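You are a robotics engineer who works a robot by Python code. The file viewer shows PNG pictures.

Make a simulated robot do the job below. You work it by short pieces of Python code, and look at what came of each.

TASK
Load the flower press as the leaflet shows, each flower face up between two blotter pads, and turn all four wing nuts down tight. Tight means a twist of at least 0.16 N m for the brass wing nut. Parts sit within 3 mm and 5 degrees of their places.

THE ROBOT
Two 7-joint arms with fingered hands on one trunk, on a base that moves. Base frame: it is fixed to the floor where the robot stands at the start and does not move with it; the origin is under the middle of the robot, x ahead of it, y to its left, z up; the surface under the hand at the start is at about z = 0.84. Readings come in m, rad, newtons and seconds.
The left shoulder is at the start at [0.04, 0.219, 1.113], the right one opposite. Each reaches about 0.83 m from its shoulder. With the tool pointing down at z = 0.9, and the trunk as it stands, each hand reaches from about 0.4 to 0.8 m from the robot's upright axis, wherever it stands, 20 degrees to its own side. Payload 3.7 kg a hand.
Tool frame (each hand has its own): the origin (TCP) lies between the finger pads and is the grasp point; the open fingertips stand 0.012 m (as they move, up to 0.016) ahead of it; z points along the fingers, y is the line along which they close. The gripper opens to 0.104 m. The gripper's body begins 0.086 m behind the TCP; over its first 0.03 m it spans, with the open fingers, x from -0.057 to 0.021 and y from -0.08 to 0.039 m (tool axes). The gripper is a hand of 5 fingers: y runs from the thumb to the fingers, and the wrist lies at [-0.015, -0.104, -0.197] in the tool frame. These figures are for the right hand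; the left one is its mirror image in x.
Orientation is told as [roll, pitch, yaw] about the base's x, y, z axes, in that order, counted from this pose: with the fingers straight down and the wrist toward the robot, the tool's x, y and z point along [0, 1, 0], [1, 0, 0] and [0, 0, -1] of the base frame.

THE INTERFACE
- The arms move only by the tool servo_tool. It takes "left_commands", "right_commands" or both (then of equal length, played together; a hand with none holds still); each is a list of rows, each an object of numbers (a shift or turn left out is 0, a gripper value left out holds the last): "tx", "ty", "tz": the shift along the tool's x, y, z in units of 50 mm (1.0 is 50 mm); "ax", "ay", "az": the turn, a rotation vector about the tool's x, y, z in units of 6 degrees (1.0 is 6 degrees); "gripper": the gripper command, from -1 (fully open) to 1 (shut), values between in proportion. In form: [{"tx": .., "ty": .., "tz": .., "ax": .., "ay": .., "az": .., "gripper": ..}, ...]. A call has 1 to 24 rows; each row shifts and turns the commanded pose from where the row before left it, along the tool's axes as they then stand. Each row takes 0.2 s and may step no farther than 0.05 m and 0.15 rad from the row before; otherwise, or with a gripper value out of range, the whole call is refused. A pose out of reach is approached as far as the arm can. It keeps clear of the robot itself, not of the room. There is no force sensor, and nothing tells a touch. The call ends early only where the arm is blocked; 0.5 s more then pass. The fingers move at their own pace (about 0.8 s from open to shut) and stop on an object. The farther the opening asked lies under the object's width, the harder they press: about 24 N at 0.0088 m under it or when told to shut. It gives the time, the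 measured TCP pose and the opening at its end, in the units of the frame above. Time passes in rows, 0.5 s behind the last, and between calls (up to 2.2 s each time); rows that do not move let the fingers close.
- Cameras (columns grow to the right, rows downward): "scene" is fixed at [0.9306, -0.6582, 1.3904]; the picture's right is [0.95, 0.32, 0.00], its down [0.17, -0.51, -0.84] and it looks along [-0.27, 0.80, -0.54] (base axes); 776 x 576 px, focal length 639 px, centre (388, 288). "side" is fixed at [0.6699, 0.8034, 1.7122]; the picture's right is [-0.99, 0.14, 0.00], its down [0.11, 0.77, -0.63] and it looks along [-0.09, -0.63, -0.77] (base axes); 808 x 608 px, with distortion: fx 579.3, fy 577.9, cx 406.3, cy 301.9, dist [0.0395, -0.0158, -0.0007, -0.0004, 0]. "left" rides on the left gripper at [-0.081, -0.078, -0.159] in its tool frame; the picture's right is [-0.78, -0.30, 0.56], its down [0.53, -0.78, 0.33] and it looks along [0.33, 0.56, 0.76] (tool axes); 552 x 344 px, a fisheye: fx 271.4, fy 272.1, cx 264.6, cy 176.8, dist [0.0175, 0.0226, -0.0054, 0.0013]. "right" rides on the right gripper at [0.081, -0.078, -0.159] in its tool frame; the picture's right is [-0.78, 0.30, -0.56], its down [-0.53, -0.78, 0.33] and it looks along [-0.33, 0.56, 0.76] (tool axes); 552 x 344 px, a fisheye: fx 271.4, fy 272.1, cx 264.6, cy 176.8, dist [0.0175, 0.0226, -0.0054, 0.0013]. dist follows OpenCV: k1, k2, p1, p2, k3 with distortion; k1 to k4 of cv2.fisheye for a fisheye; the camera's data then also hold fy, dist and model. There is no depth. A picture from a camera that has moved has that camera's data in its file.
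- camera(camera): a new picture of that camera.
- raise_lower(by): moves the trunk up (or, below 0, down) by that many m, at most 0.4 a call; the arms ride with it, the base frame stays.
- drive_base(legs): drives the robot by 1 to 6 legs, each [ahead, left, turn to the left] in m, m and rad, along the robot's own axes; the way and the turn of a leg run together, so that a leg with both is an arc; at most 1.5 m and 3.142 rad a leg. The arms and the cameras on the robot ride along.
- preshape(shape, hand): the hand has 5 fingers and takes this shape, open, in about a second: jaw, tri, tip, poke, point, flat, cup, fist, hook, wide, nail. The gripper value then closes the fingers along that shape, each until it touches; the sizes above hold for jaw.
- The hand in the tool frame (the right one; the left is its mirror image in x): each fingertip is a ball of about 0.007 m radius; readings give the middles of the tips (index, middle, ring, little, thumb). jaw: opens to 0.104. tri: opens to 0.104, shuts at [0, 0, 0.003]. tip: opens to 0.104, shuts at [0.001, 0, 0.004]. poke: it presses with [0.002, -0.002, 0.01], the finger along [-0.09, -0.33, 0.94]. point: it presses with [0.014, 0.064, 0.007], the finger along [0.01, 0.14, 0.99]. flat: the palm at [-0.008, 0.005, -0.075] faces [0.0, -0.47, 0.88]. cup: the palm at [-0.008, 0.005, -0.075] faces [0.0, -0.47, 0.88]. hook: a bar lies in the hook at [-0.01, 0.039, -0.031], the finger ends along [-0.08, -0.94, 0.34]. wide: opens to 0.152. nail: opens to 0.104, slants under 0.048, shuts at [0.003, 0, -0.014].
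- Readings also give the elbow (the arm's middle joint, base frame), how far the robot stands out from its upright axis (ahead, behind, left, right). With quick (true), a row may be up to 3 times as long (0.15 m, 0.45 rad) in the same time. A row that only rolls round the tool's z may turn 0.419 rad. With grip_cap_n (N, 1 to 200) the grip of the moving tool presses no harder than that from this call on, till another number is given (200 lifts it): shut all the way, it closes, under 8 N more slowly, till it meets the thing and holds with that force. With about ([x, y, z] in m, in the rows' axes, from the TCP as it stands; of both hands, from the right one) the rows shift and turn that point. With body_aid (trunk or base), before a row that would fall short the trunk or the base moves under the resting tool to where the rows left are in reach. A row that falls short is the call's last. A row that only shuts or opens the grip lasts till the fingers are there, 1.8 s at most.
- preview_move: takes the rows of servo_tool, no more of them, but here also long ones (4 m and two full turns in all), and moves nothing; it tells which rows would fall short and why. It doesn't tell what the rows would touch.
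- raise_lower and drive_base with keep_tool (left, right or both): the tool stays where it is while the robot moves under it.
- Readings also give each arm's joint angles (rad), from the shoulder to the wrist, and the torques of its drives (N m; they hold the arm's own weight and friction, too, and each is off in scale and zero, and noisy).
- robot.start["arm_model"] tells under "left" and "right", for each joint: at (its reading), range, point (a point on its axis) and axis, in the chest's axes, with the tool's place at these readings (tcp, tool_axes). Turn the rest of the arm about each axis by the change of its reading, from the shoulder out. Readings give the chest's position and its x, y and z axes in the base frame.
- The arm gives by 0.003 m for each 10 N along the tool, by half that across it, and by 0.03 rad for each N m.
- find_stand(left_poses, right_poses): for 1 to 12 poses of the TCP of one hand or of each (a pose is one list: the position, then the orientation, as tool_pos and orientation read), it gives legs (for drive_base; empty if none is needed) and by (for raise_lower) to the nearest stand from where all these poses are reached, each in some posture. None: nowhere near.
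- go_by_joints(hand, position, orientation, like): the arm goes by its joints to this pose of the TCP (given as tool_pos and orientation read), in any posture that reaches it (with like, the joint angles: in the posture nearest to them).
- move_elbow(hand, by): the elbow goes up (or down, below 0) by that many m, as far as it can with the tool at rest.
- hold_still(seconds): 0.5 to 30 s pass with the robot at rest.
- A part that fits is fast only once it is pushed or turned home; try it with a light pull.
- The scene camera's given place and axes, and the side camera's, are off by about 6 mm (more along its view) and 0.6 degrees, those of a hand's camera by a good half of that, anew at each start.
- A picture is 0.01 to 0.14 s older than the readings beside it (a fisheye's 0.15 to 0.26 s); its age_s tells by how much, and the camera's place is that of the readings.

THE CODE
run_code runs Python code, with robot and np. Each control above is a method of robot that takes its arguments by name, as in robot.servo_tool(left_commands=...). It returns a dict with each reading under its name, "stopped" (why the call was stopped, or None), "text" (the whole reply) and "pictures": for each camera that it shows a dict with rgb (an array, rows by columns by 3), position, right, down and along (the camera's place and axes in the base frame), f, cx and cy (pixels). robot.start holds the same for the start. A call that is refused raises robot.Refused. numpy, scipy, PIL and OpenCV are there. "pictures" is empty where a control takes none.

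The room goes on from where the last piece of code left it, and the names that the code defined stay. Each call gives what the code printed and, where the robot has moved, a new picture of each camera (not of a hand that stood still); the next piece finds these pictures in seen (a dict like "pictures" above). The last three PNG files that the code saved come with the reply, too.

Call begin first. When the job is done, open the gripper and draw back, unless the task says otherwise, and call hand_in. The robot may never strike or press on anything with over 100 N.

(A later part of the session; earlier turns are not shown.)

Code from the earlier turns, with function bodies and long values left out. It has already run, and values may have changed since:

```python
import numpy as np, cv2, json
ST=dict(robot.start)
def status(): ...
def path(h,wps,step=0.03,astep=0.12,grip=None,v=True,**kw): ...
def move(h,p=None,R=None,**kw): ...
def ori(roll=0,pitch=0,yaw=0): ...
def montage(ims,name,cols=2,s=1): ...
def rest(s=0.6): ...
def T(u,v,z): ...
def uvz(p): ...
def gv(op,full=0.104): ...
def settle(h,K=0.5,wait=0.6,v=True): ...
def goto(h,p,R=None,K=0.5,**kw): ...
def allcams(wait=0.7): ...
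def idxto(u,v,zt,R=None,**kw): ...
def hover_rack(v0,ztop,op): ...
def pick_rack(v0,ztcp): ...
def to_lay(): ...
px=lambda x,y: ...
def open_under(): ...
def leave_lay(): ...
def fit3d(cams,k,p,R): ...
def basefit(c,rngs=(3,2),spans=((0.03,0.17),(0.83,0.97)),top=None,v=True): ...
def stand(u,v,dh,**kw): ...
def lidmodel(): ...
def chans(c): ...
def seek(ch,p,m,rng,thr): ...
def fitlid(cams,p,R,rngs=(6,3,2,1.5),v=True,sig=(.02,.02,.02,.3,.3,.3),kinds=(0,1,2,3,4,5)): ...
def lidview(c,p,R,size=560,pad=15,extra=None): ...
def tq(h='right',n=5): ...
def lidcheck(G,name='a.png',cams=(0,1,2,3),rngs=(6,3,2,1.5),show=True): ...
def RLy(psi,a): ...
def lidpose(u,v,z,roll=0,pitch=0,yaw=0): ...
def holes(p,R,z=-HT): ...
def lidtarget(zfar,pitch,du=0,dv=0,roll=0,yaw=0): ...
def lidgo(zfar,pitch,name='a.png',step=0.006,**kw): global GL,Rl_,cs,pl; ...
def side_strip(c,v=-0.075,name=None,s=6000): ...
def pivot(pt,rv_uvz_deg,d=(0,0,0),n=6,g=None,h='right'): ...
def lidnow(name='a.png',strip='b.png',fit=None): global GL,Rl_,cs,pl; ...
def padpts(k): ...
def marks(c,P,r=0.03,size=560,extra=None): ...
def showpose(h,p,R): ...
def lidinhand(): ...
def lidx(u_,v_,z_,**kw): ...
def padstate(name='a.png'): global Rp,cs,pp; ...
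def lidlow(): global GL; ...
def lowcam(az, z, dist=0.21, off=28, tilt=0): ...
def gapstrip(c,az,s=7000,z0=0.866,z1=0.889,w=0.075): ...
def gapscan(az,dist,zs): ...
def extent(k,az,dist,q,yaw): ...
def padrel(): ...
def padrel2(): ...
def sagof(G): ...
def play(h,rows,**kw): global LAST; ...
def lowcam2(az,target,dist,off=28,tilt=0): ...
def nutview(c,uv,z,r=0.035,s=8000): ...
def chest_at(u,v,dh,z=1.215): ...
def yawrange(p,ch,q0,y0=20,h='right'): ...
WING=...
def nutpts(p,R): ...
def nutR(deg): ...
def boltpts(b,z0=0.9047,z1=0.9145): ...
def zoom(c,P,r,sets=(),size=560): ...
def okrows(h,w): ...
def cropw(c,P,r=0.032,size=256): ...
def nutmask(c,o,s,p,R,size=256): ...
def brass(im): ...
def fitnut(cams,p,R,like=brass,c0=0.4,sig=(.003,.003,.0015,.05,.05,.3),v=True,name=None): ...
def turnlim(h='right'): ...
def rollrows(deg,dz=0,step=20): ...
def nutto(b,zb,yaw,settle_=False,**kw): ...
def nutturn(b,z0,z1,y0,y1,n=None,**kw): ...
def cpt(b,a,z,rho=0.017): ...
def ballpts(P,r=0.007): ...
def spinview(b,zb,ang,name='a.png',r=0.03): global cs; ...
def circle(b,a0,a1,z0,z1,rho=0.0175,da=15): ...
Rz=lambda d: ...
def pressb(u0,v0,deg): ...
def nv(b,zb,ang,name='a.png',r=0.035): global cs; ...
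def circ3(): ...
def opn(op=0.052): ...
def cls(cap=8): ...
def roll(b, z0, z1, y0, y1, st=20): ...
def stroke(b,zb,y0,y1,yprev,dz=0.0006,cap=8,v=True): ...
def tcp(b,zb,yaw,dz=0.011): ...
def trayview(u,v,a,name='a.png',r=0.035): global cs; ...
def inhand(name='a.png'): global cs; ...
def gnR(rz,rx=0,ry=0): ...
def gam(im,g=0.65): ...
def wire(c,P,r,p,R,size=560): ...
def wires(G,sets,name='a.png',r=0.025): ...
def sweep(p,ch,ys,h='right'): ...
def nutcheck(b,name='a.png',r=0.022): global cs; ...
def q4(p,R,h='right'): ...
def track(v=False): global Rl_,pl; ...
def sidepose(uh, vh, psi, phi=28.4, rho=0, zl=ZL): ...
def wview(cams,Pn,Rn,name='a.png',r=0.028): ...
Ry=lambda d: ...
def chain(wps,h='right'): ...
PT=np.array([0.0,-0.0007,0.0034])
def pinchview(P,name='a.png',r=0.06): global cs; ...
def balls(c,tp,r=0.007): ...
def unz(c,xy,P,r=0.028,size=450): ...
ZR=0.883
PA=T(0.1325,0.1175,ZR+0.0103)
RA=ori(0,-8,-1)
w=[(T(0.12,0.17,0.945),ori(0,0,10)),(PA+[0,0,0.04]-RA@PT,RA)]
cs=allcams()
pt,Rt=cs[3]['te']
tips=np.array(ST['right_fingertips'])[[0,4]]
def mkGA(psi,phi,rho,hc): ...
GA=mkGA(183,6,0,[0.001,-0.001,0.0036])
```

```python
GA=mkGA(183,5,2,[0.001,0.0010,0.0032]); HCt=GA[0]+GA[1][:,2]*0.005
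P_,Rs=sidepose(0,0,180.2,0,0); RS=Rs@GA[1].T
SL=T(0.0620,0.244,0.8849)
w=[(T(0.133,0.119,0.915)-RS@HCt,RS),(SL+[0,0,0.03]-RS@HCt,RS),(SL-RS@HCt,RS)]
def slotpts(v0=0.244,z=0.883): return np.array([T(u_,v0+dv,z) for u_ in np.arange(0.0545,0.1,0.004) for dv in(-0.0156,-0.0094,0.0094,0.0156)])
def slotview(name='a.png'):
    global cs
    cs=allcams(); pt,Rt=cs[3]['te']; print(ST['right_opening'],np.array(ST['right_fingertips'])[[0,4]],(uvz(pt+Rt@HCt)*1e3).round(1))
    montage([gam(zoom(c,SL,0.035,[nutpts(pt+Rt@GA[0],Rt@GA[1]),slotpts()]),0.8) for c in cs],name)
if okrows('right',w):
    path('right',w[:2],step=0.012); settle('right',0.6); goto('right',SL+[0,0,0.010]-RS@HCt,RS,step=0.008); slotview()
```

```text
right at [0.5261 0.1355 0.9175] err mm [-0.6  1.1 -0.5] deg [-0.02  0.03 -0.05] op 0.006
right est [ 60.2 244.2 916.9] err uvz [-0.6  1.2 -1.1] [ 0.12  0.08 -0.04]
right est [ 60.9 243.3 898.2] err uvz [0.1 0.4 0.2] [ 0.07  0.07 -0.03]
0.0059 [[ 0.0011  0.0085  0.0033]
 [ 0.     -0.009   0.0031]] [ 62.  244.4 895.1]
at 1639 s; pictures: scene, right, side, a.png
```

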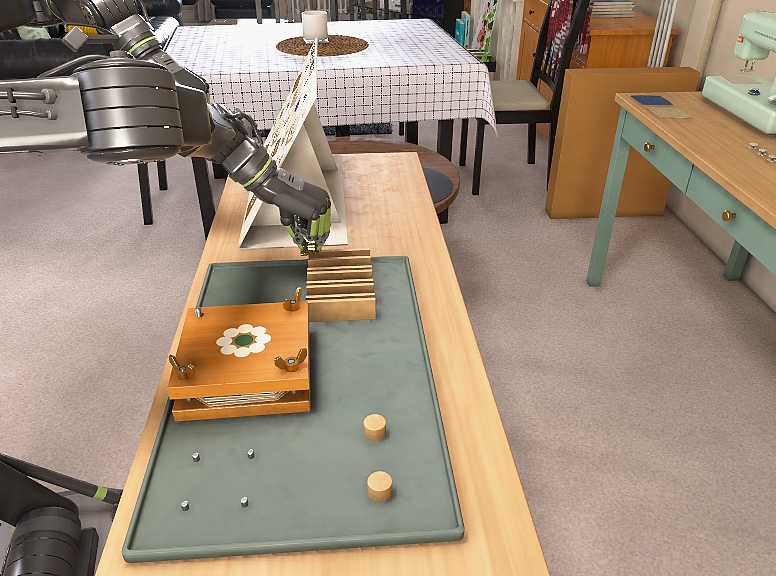

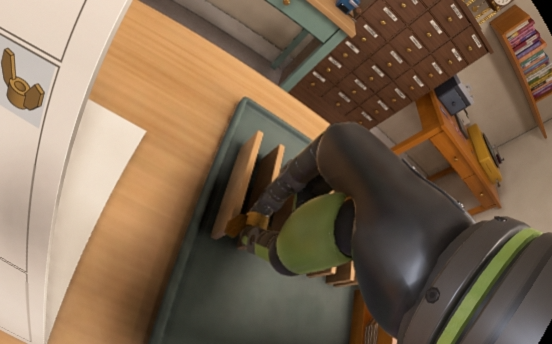

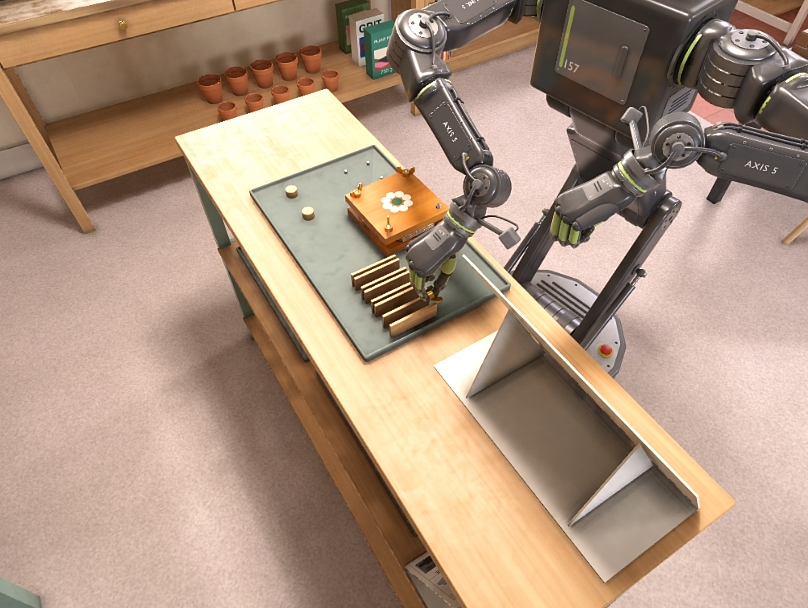

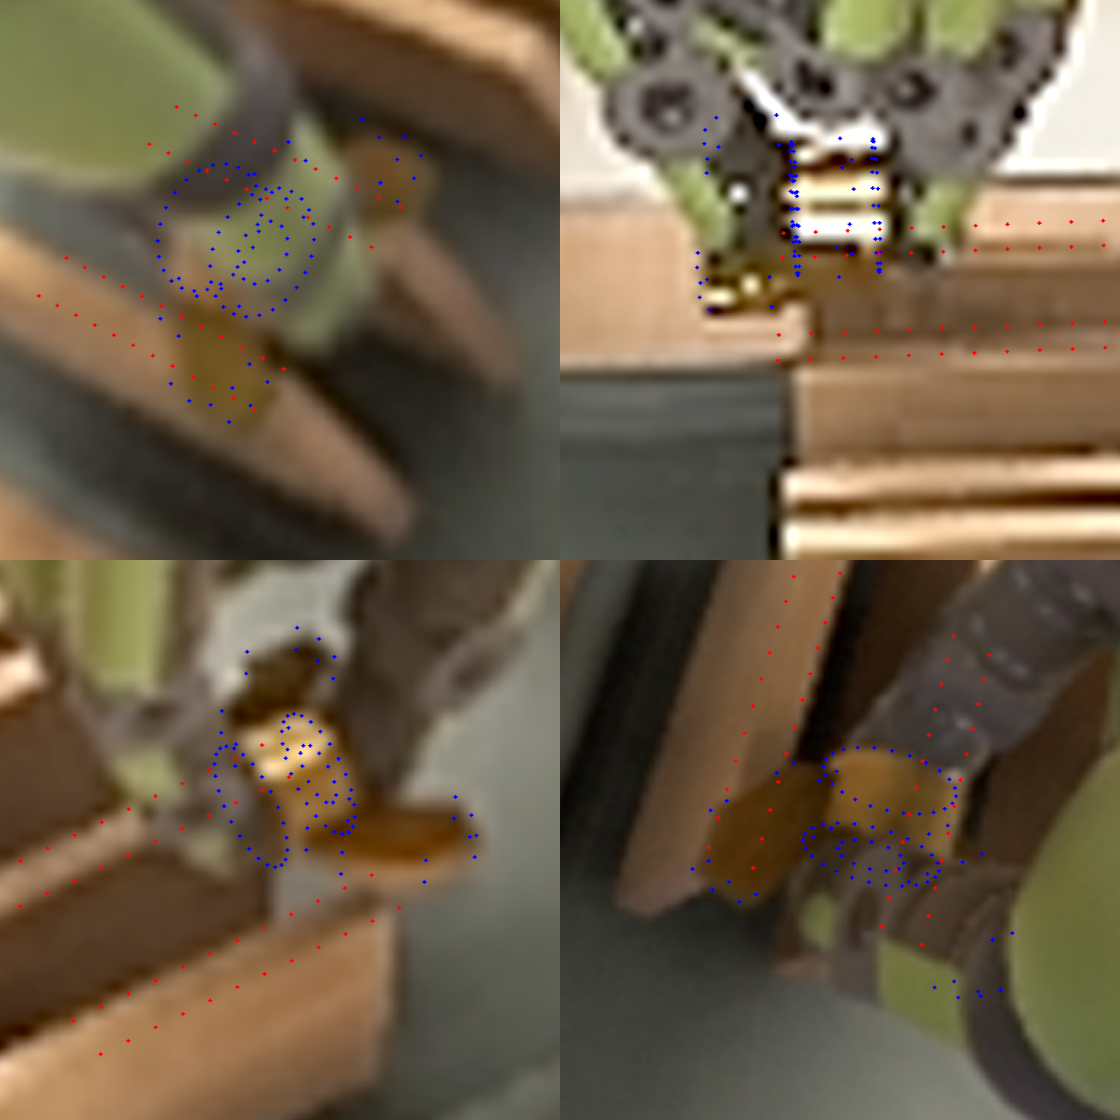

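```python
SL=T(0.0628,0.2443,0.8849)
goto('right',SL+[0,0,0.004]-RS@HCt,RS,step=0.003); move('right',SL+[0,0,0.0006]-RS@HCt,RS,step=0.001); slotview(); print(ST['right_joint torques'])
```

```text
right est [ 62.2 242.5 892. ] err uvz [ 0.6 -0.8 -0.1] [ 0.07  0.08 -0.  ]
right at [0.5263 0.1353 0.8883] err mm [-1.1  0.3 -0.3] deg [ 0.09  0.07 -0.04] op 0.0059
0.0059 [[ 0.0011  0.0085  0.0033]
 [ 0.     -0.009   0.0031]] [ 62.5 244.6 885.6]
[17.75, 0.15, 4.99, -0.31, -0.59, -0.32, 0.03]
at 1643 s; pictures: scene, right, side, a.png
```

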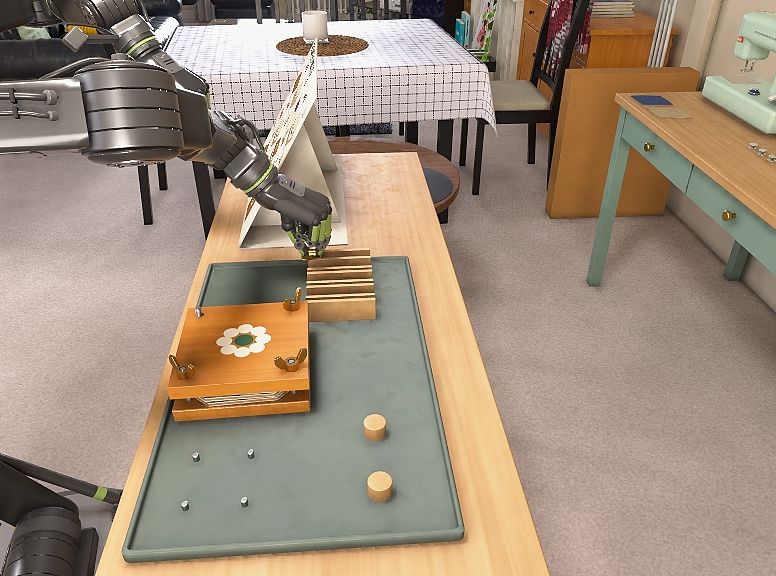

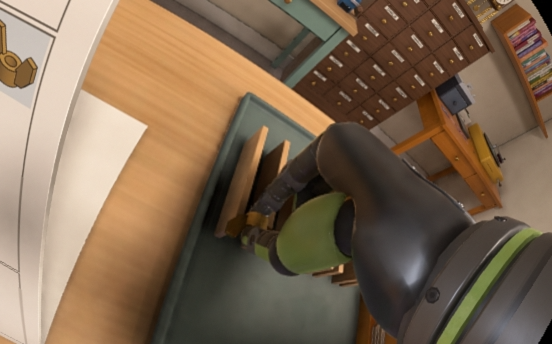

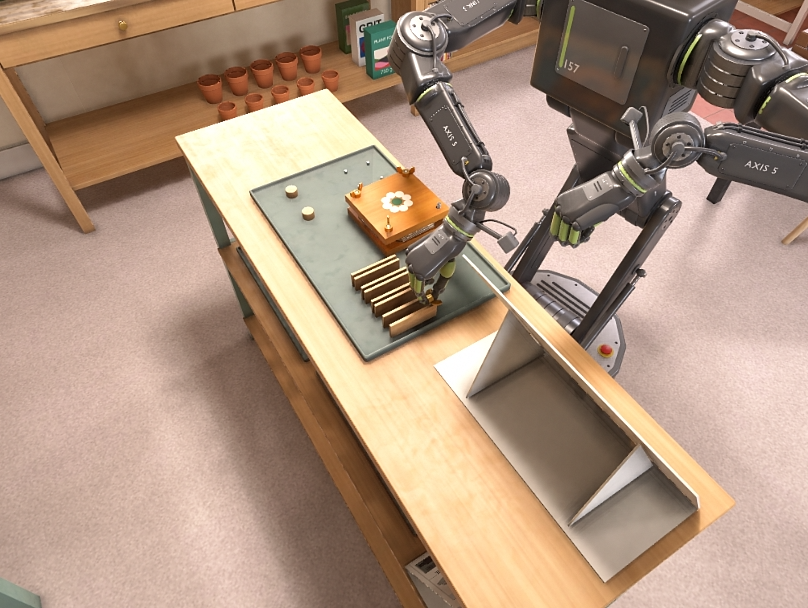

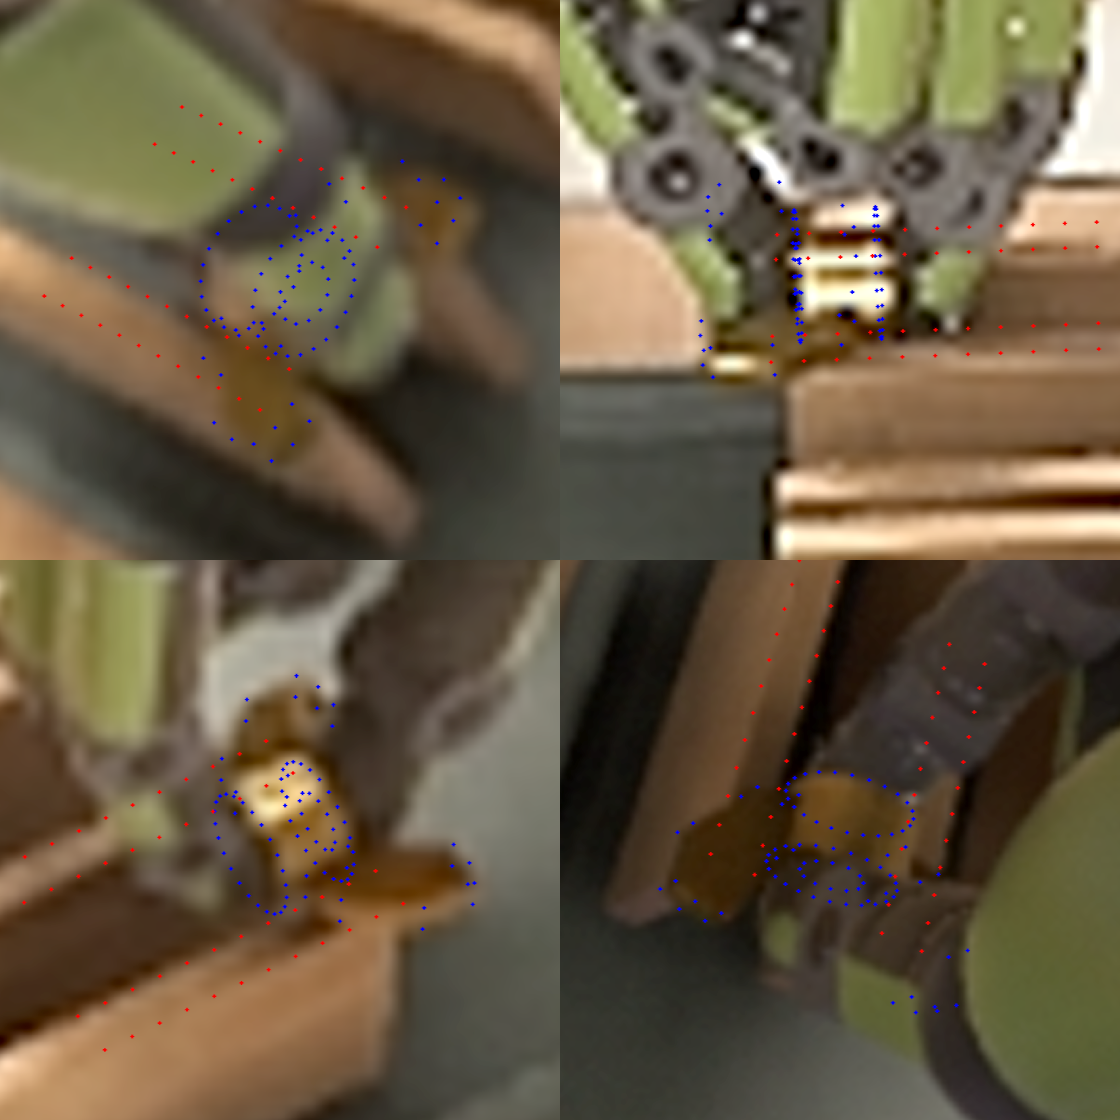

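```python
move('right',SL+[0,0,0.0]-RS@HCt,RS,step=0.001); settle('right',0)
play('right',[{'gripper':gv(x)} for x in(0.010,0.016,0.024)]); rest(1.0); c1=allcams(0)
move('right',SL+[0,0,0.035]-RS@HCt,RS,step=0.008); move('right',T(0.10,0.185,0.94),ori(0,0,10),step=0.02); settle('right'); V1=allcams()
Pn,Rn=sidepose(0.0628,0.2443,180.2,0,0,zl=0.8849-0.0082)
wview([c1[3],c1[1],V1[3],V1[1],V1[2],V1[0]],Pn,Rn)
```

```text
right at [0.5264 0.1354 0.8885] err mm [-1.   0.4  0.5] deg [ 0.09  0.07 -0.04] op 0.0059
right est [ 61.3 243.6 888.7] err uvz [-0.3  0.3  0.7] [ 0.04  0.05 -0.03]
right at [0.5274 0.1341 0.924 ] err mm [ 0.  -0.9  1. ] deg [ 0.09  0.07 -0.04] op 0.0256
right at [0.5849 0.0939 0.9399] err mm [-0.9 -3.  -0.1] deg [ 0.02 -0.13  0.13] op 0.0256
right est [ 98.2 182.8 940. ] err uvz [-1.8 -2.2 -0. ] [-0.   -0.17  0.1 ]
at 1651 s; pictures: scene, right, side, a.png
```

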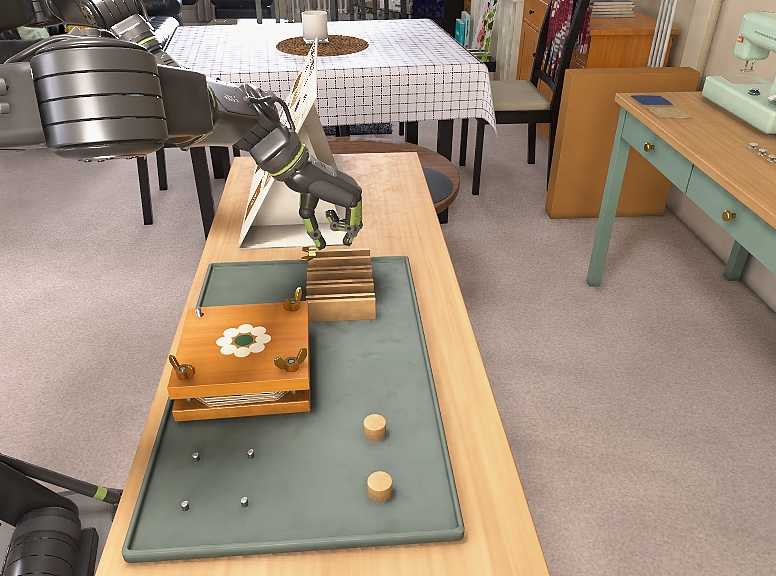

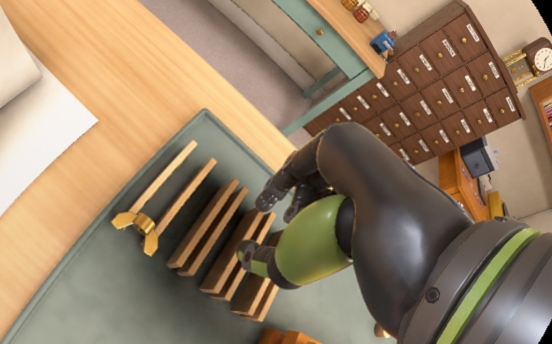

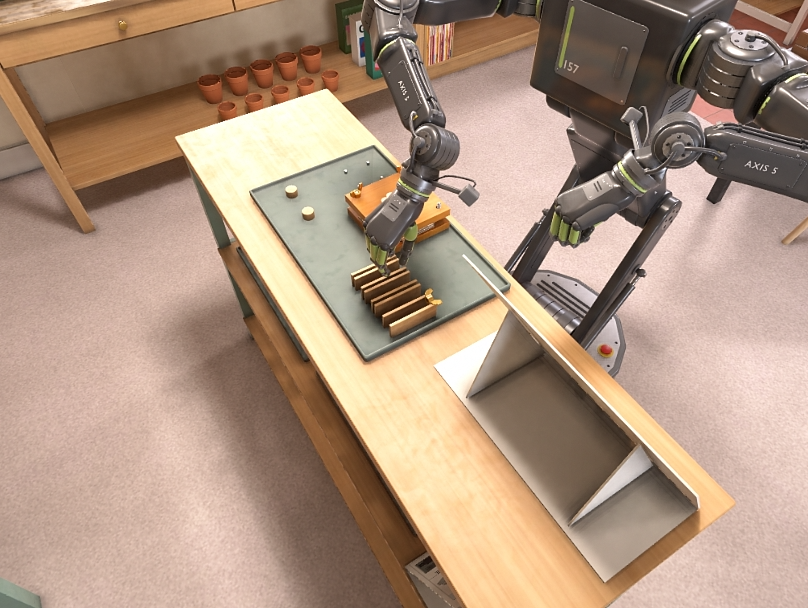

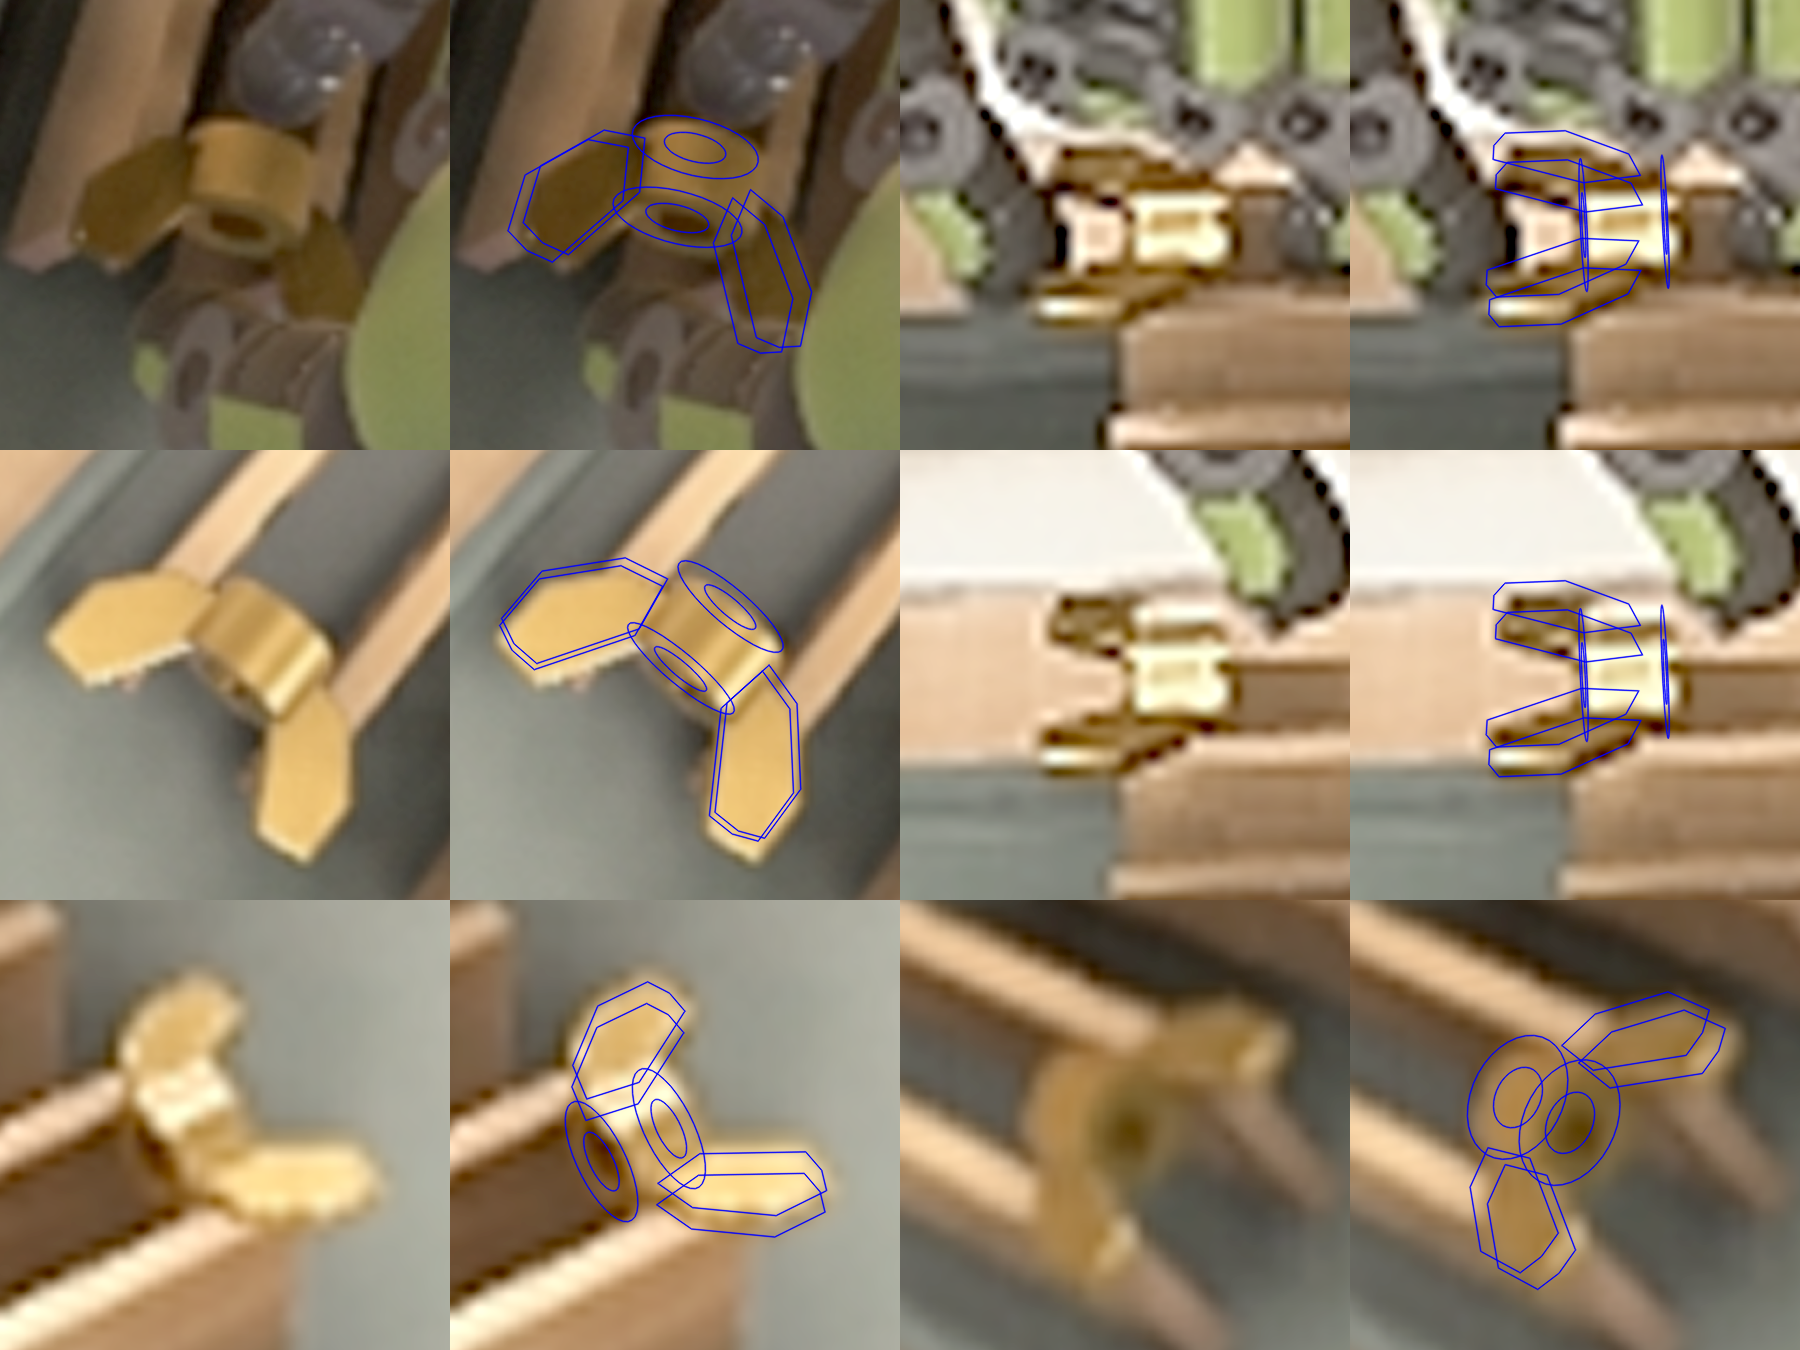

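```python
import inspect
status()
Pn,Rn=sidepose(0.0618,0.2438,180.2,0,0,zl=0.8767)
pinchview(T(0.0505,0.2438,0.8849),r=0.05)
```

```text
left [0.3002 0.1627 1.0284] [ 0.1 -0.1 -1.4] op 0.0 poke q [ 1.485  1.286 -1.41   2.384  1.281 -1.077  0.56 ] elb [-0.0684  0.3035  1.2078]
right [0.5848 0.0935 0.9399] [-0.1 -0.2 33.6] op 0.0256 tip q [ 1.684  0.255 -1.972  1.492  1.018 -1.056  1.496] elb [ 0.5426 -0.2511  1.2395]
base [0.0942, -0.2133, 0.583] chest [0.0954, -0.2078, 1.2121] t 1650.7 stopped None
tips [[117.4, 186.1, 936.1], [78.8, 179.9, 936.6]] mid err [ 47.6 -60.8  51.5] op 0.0256
at 1651 s; pictures: scene, side, a.png
```

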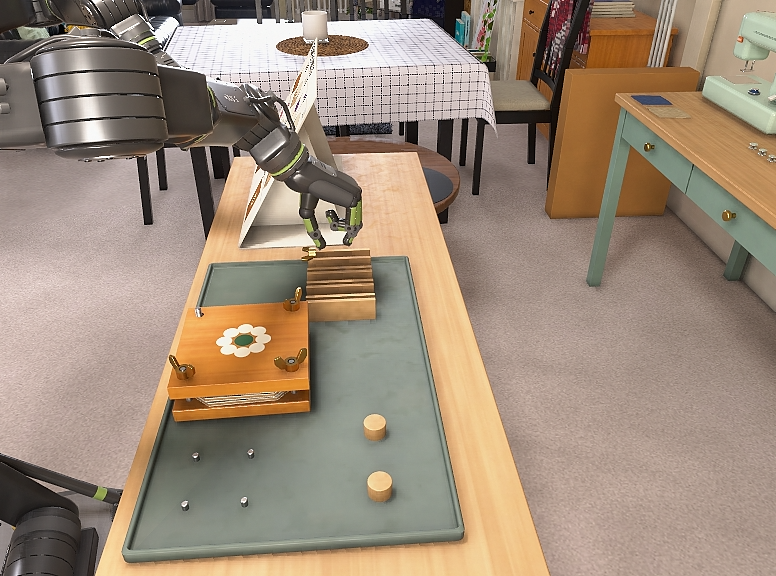

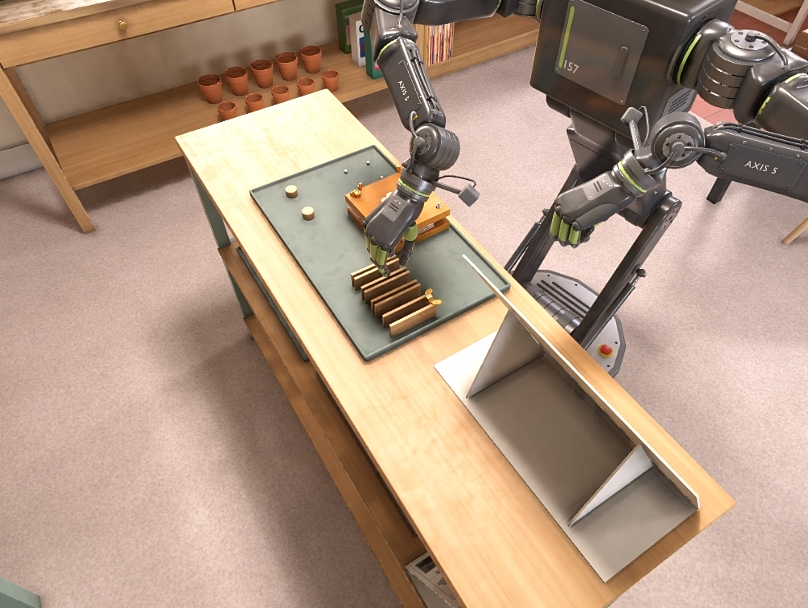

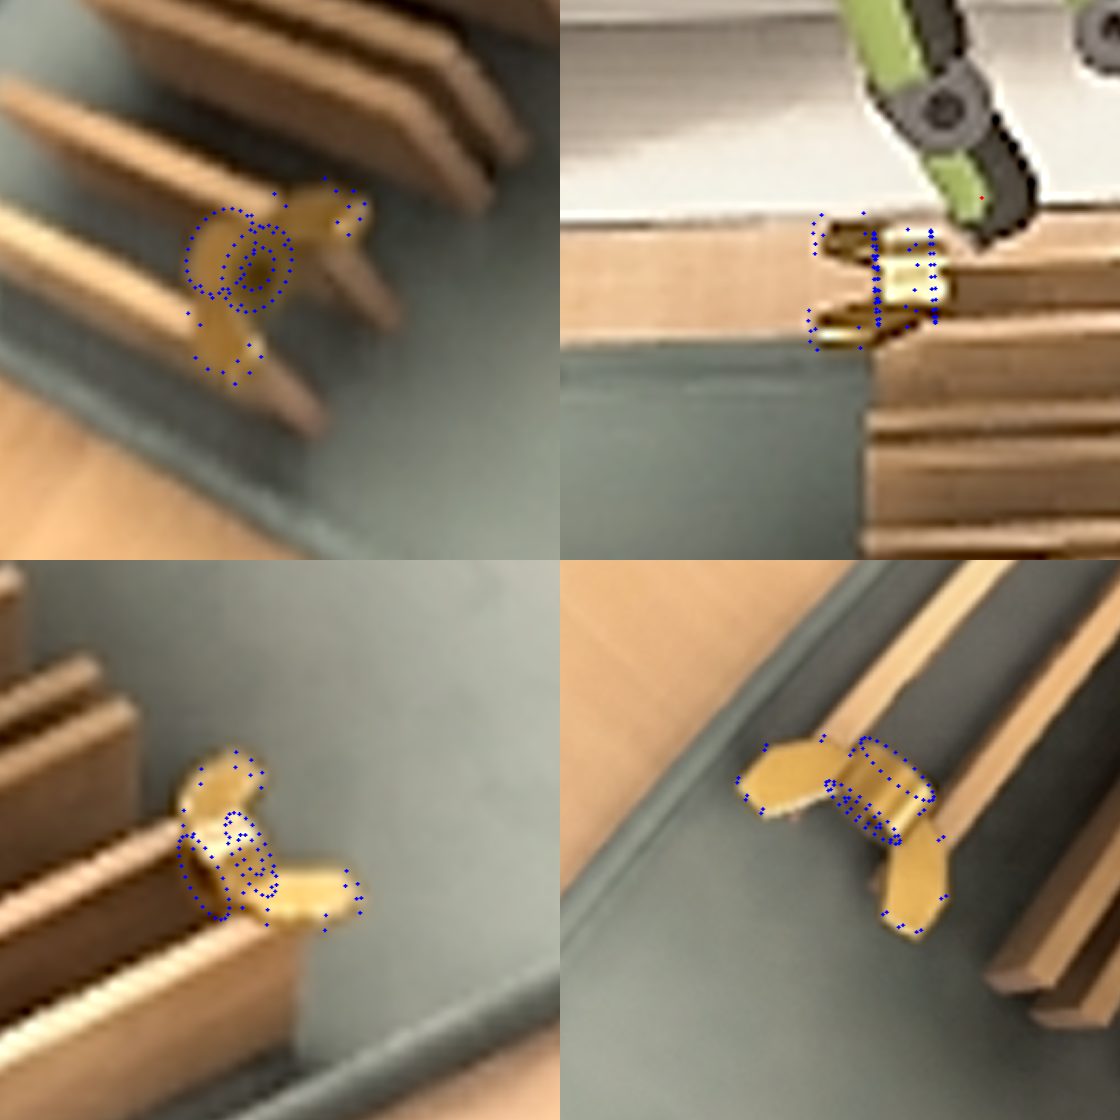

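```python
print(WING*1e3, PT)
Pp=T(0.0505,0.2438,0.8849)
def Rp(a,yaw=90): return ori(0,0,yaw)@Ry(a)
for a in (-50,-60):
    R=Rp(a); print(a)
    chain([(T(0.05,0.20,0.97),ori(0,0,50)),(T(0.03,0.235,0.96),Rp(-20)),(Pp-R@PT-R[:,2]*0.04,R),(Pp-R@PT,R),(Pp-R@PT+[0,0,0.02],R),(T(-0.02,0.22,0.90),Rp(0)),(T(-0.03,0.22,0.868),Rp(20))])
print(np.array(ST['right_fingertips']))
print([ (j['range']) for j in robot.start['arm_model']['right']['joints']] if 'joints' in robot.start['arm_model']['right'] else robot.start['arm_model']['right'].keys())
```

```text
[[ 8.   3. ]
 [13.5  4.5]
 [20.  12.5]
 [20.  20. ]
 [17.  21.3]
 [13.5 21.3]
 [ 6.8 10. ]] [ 0.     -0.0007  0.0034]
-50
[ 1.29  0.41 -1.36  1.61  1.01 -1.1   0.52] 0.0 elbow [-0.093 -0.169  1.143] wrist [-0.006  0.11   1.167]
[ 1.2   0.35 -1.31  1.62  1.05 -1.01 -0.27] 0.0 elbow [-0.098 -0.151  1.117] wrist [-0.023  0.131  1.15 ]
[ 0.79  0.3  -1.25  1.81  0.12 -1.   -0.24] 0.0 elbow [-0.163 -0.148  1.008] wrist [-0.124  0.14   1.051]
[ 0.77  0.28 -1.22  1.67  0.14 -0.87 -0.29] 0.0 elbow [-0.166 -0.144  1.004] wrist [-0.094  0.14   1.025]
[ 0.81  0.29 -1.22  1.71  0.18 -0.91 -0.29] 0.0 elbow [-0.158 -0.145  1.013] wrist [-0.094  0.14   1.045]
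[ 1.08  0.36 -1.27  1.53  1.33 -1.04 -0.37] 0.0 elbow [-0.113 -0.157  1.083] wrist [-0.005  0.116  1.097]
[ 1.02  0.24 -1.21  1.17  1.65 -1.18 -0.58] 0.0 elbow [-0.119 -0.123  1.066] wrist [0.051 0.116 1.048]
-60
[ 1.29  0.41 -1.36  1.61  1.01 -1.1   0.52] 0.0 elbow [-0.093 -0.169  1.143] wrist [-0.006  0.11   1.167]
[ 1.2   0.35 -1.31  1.62  1.05 -1.01 -0.27] 0.0 elbow [-0.098 -0.151  1.117] wrist [-0.023  0.131  1.15 ]
[ 0.64  0.28 -1.22  1.82 -0.17 -0.94 -0.27] 0.0 elbow [-0.195 -0.147  0.977] wrist [-0.15   0.14   1.018]
[ 0.67  0.27 -1.21  1.68 -0.14 -0.82 -0.27] 0.0 elbow [-0.189 -0.144  0.982] wrist [-0.116  0.14   0.998]
[ 0.7   0.28 -1.2   1.72 -0.1  -0.86 -0.29] 0.0 elbow [-0.181 -0.145  0.989] wrist [-0.116  0.14   1.018]
[ 1.08  0.36 -1.27  1.53  1.33 -1.04 -0.37] 0.0 elbow [-0.113 -0.157  1.083] wrist [-0.005  0.116  1.097]
[ 1.02  0.24 -1.21  1.17  1.65 -1.18 -0.58] 0.0 elbow [-0.119 -0.123  1.066] wrist [0.051 0.116 1.048]
[[-0.0002  0.0194  0.0039]
 [-0.0084 -0.0045 -0.0479]
 [-0.0243 -0.0062 -0.0558]
 [-0.0357 -0.008  -0.0621]
 [ 0.0004 -0.0197  0.0033]]
dict_keys(['at', 'range', 'point', 'axis', 'slides', 'tcp', 'tool_axes'])
at 1651 s; pictures: none, as the robot has not moved
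```

```python
R=Rp(-52)
w=[(T(0.07,0.19,0.975),ori(0,0,30)),(T(0.04,0.22,0.97),ori(0,0,70)),(T(0.03,0.24,0.95),Rp(-25)),(Pp-R@PT-R[:,2]*0.025,R)]
if okrows('right',w):
    path('right',w,grip=gv(0.046)); goto('right',*w[-1])
    pinchview(Pp)
    print(np.array(ST['right_fingertips']))
```

```text
right at [0.4953 0.1232 0.9032] err mm [-0.9  0.4  0.8] deg [-0.11  0.11 -0.23] op 0.0463
right est [ 28.3 244.8 902.9] err uvz [0.2 0.3 0.5] [-0.16  0.06 -0.22]
tips [[31.5, 275.1, 900.2], [30.5, 213.7, 900.9]] mid err [-19.5   0.6  15.6] op 0.0463
[[ 0.0002  0.0302  0.004 ]
 [-0.0084 -0.0045 -0.0479]
 [-0.0243 -0.0062 -0.0558]
 [-0.0357 -0.008  -0.0621]
 [ 0.0003 -0.0312  0.0031]]
at 1658 s; pictures: scene, right, side, a.png
```

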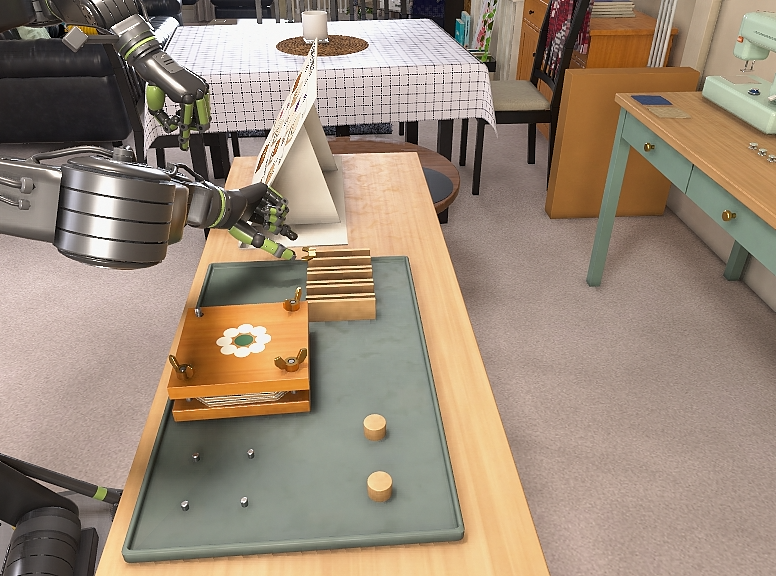

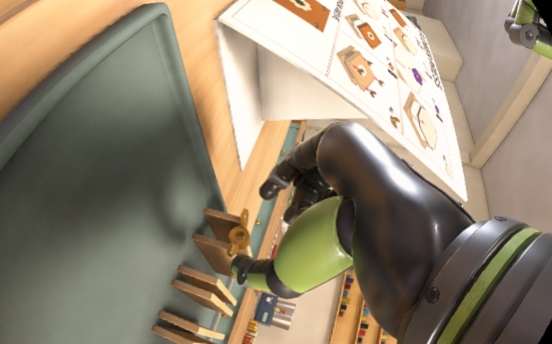

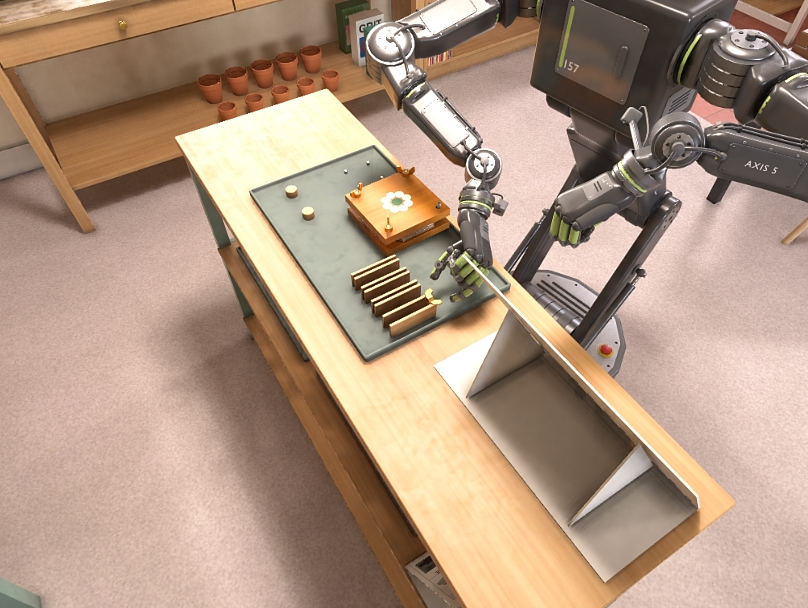

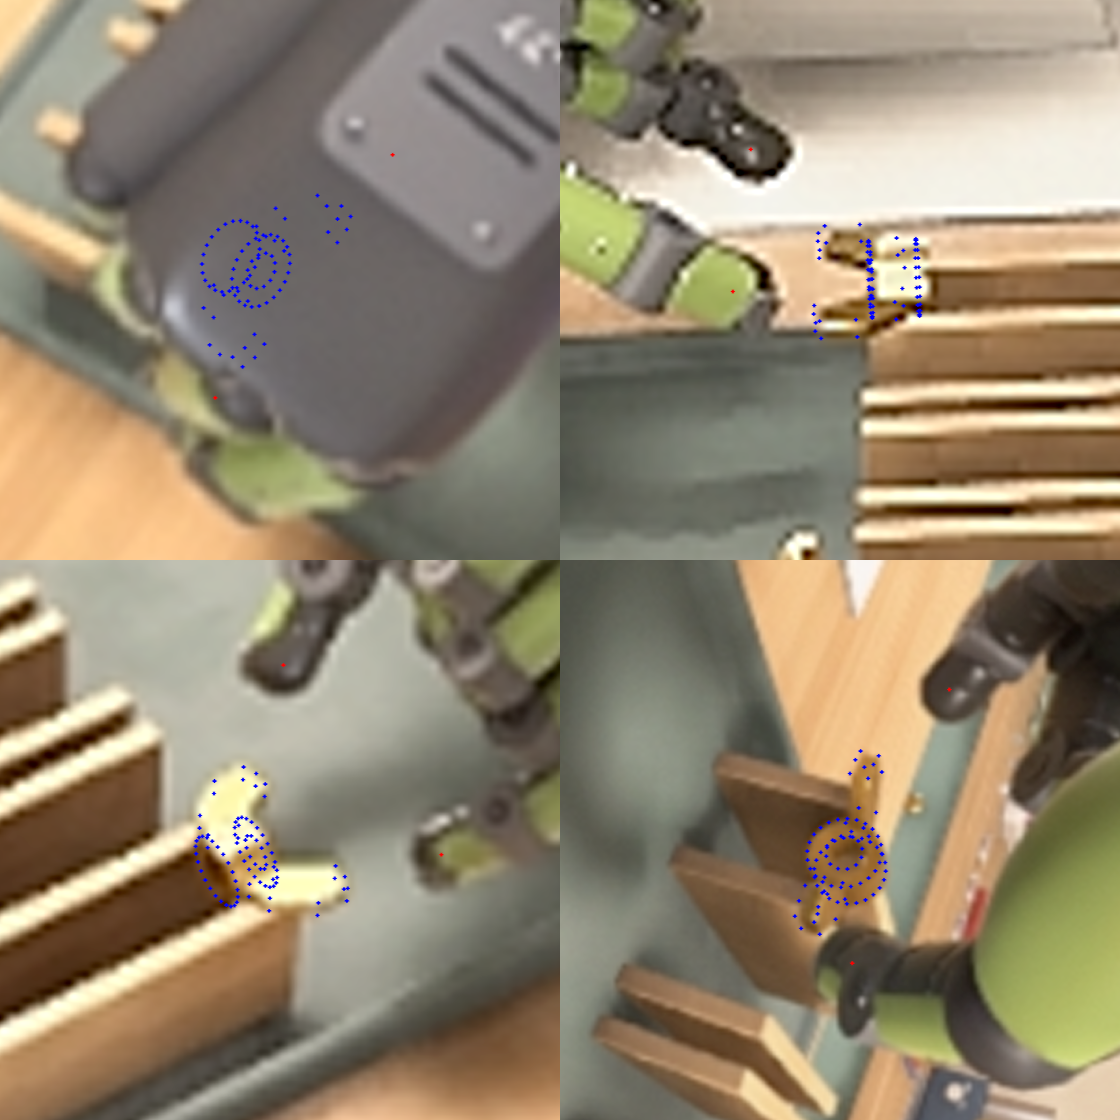

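```python
Pp=T(0.0510,0.2438,0.8848)
move('right',Pp-R@PT-R[:,2]*0.006,R,step=0.01); settle('right'); 
move('right',Pp-R@PT,R,step=0.004); settle('right',0.3)
pinchview(Pp,r=0.04)
```

```text
right at [0.5094 0.1291 0.8913] err mm [-1.   0.1  0.7] deg [-0.19  0.01  0.4 ] op 0.0463
right est [ 43.5 244.7 890.8] err uvz [-0.1  0.2  0.2] [-0.28  0.09  0.36]
right at [0.5146 0.1305 0.8873] err mm [-0.1 -0.3  0.4] deg [-0.3  -0.03  0.4 ] op 0.0463
right est [ 47.3 244.4 887.5] err uvz [-1.1 -0.1  0.6] [-0.28  0.08  0.38]
tips [[50.2, 274.5, 884.7], [49.8, 213.1, 885.5]] mid err [-1.   0.   0.3] op 0.0463
at 1661 s; pictures: scene, right, side, a.png
```

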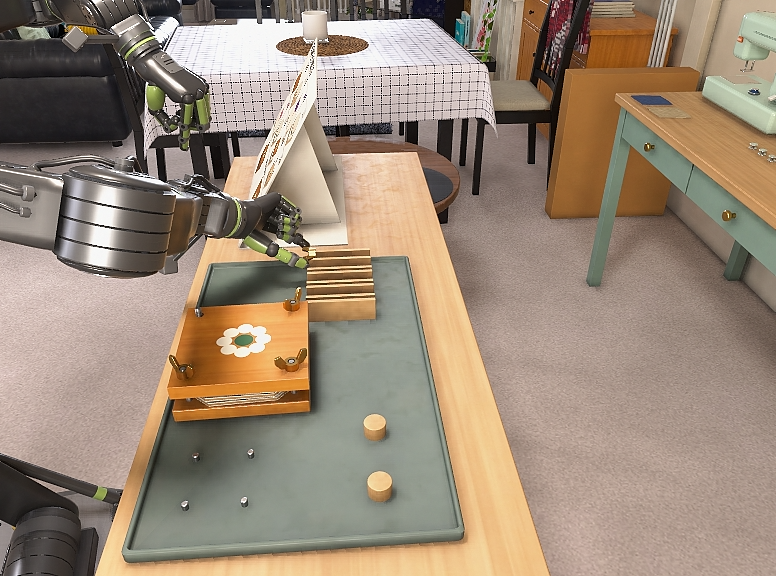

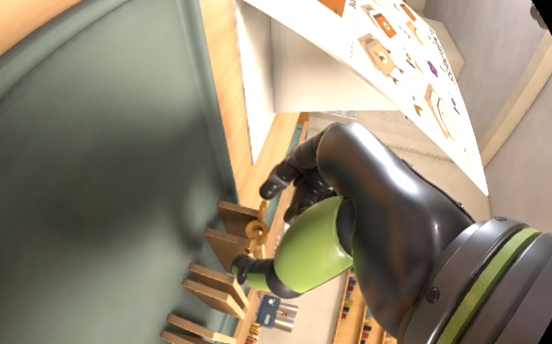

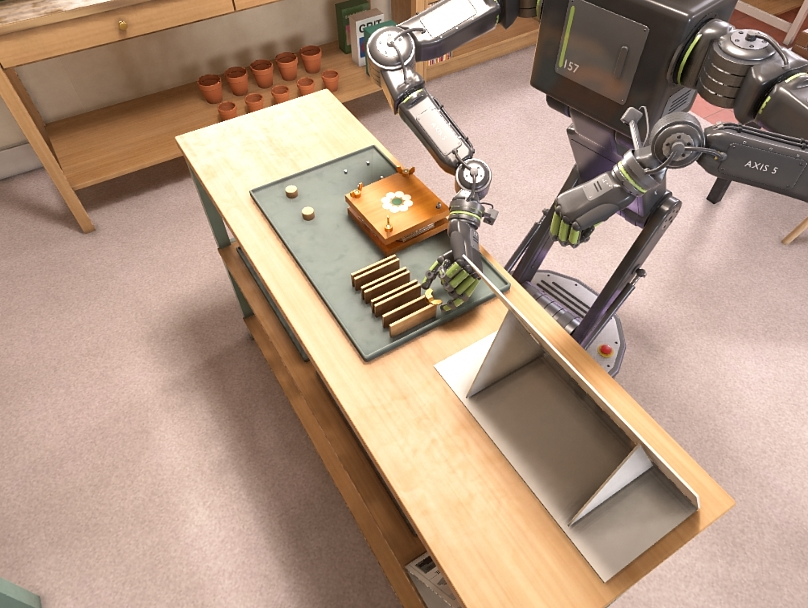

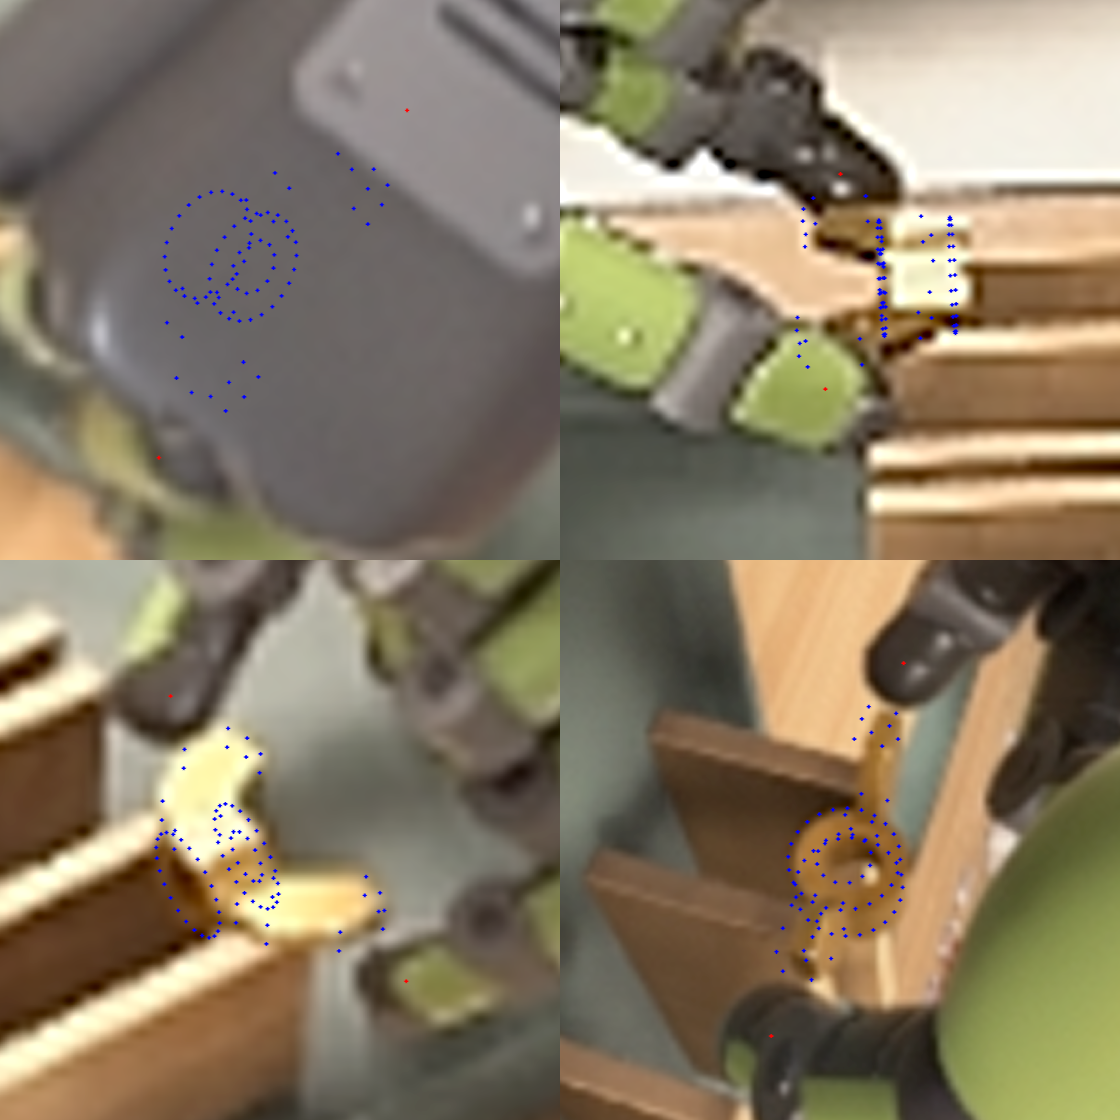

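```python
move('right',Pp-R@PT,R,step=0.004,v=False)
cls(6)
pinchview(Pp,r=0.04); print(np.array(ST['right_fingertips'])[[0,4]])
```

```text
tips [[51.9, 268.9, 885.0], [50.3, 217.9, 885.5]] mid err [ 0.1 -0.4  0.4] op 0.0373
[[-0.0006  0.025   0.0034]
 [-0.0002 -0.026   0.0019]]
at 1664 s; pictures: scene, right, side, a.png
```

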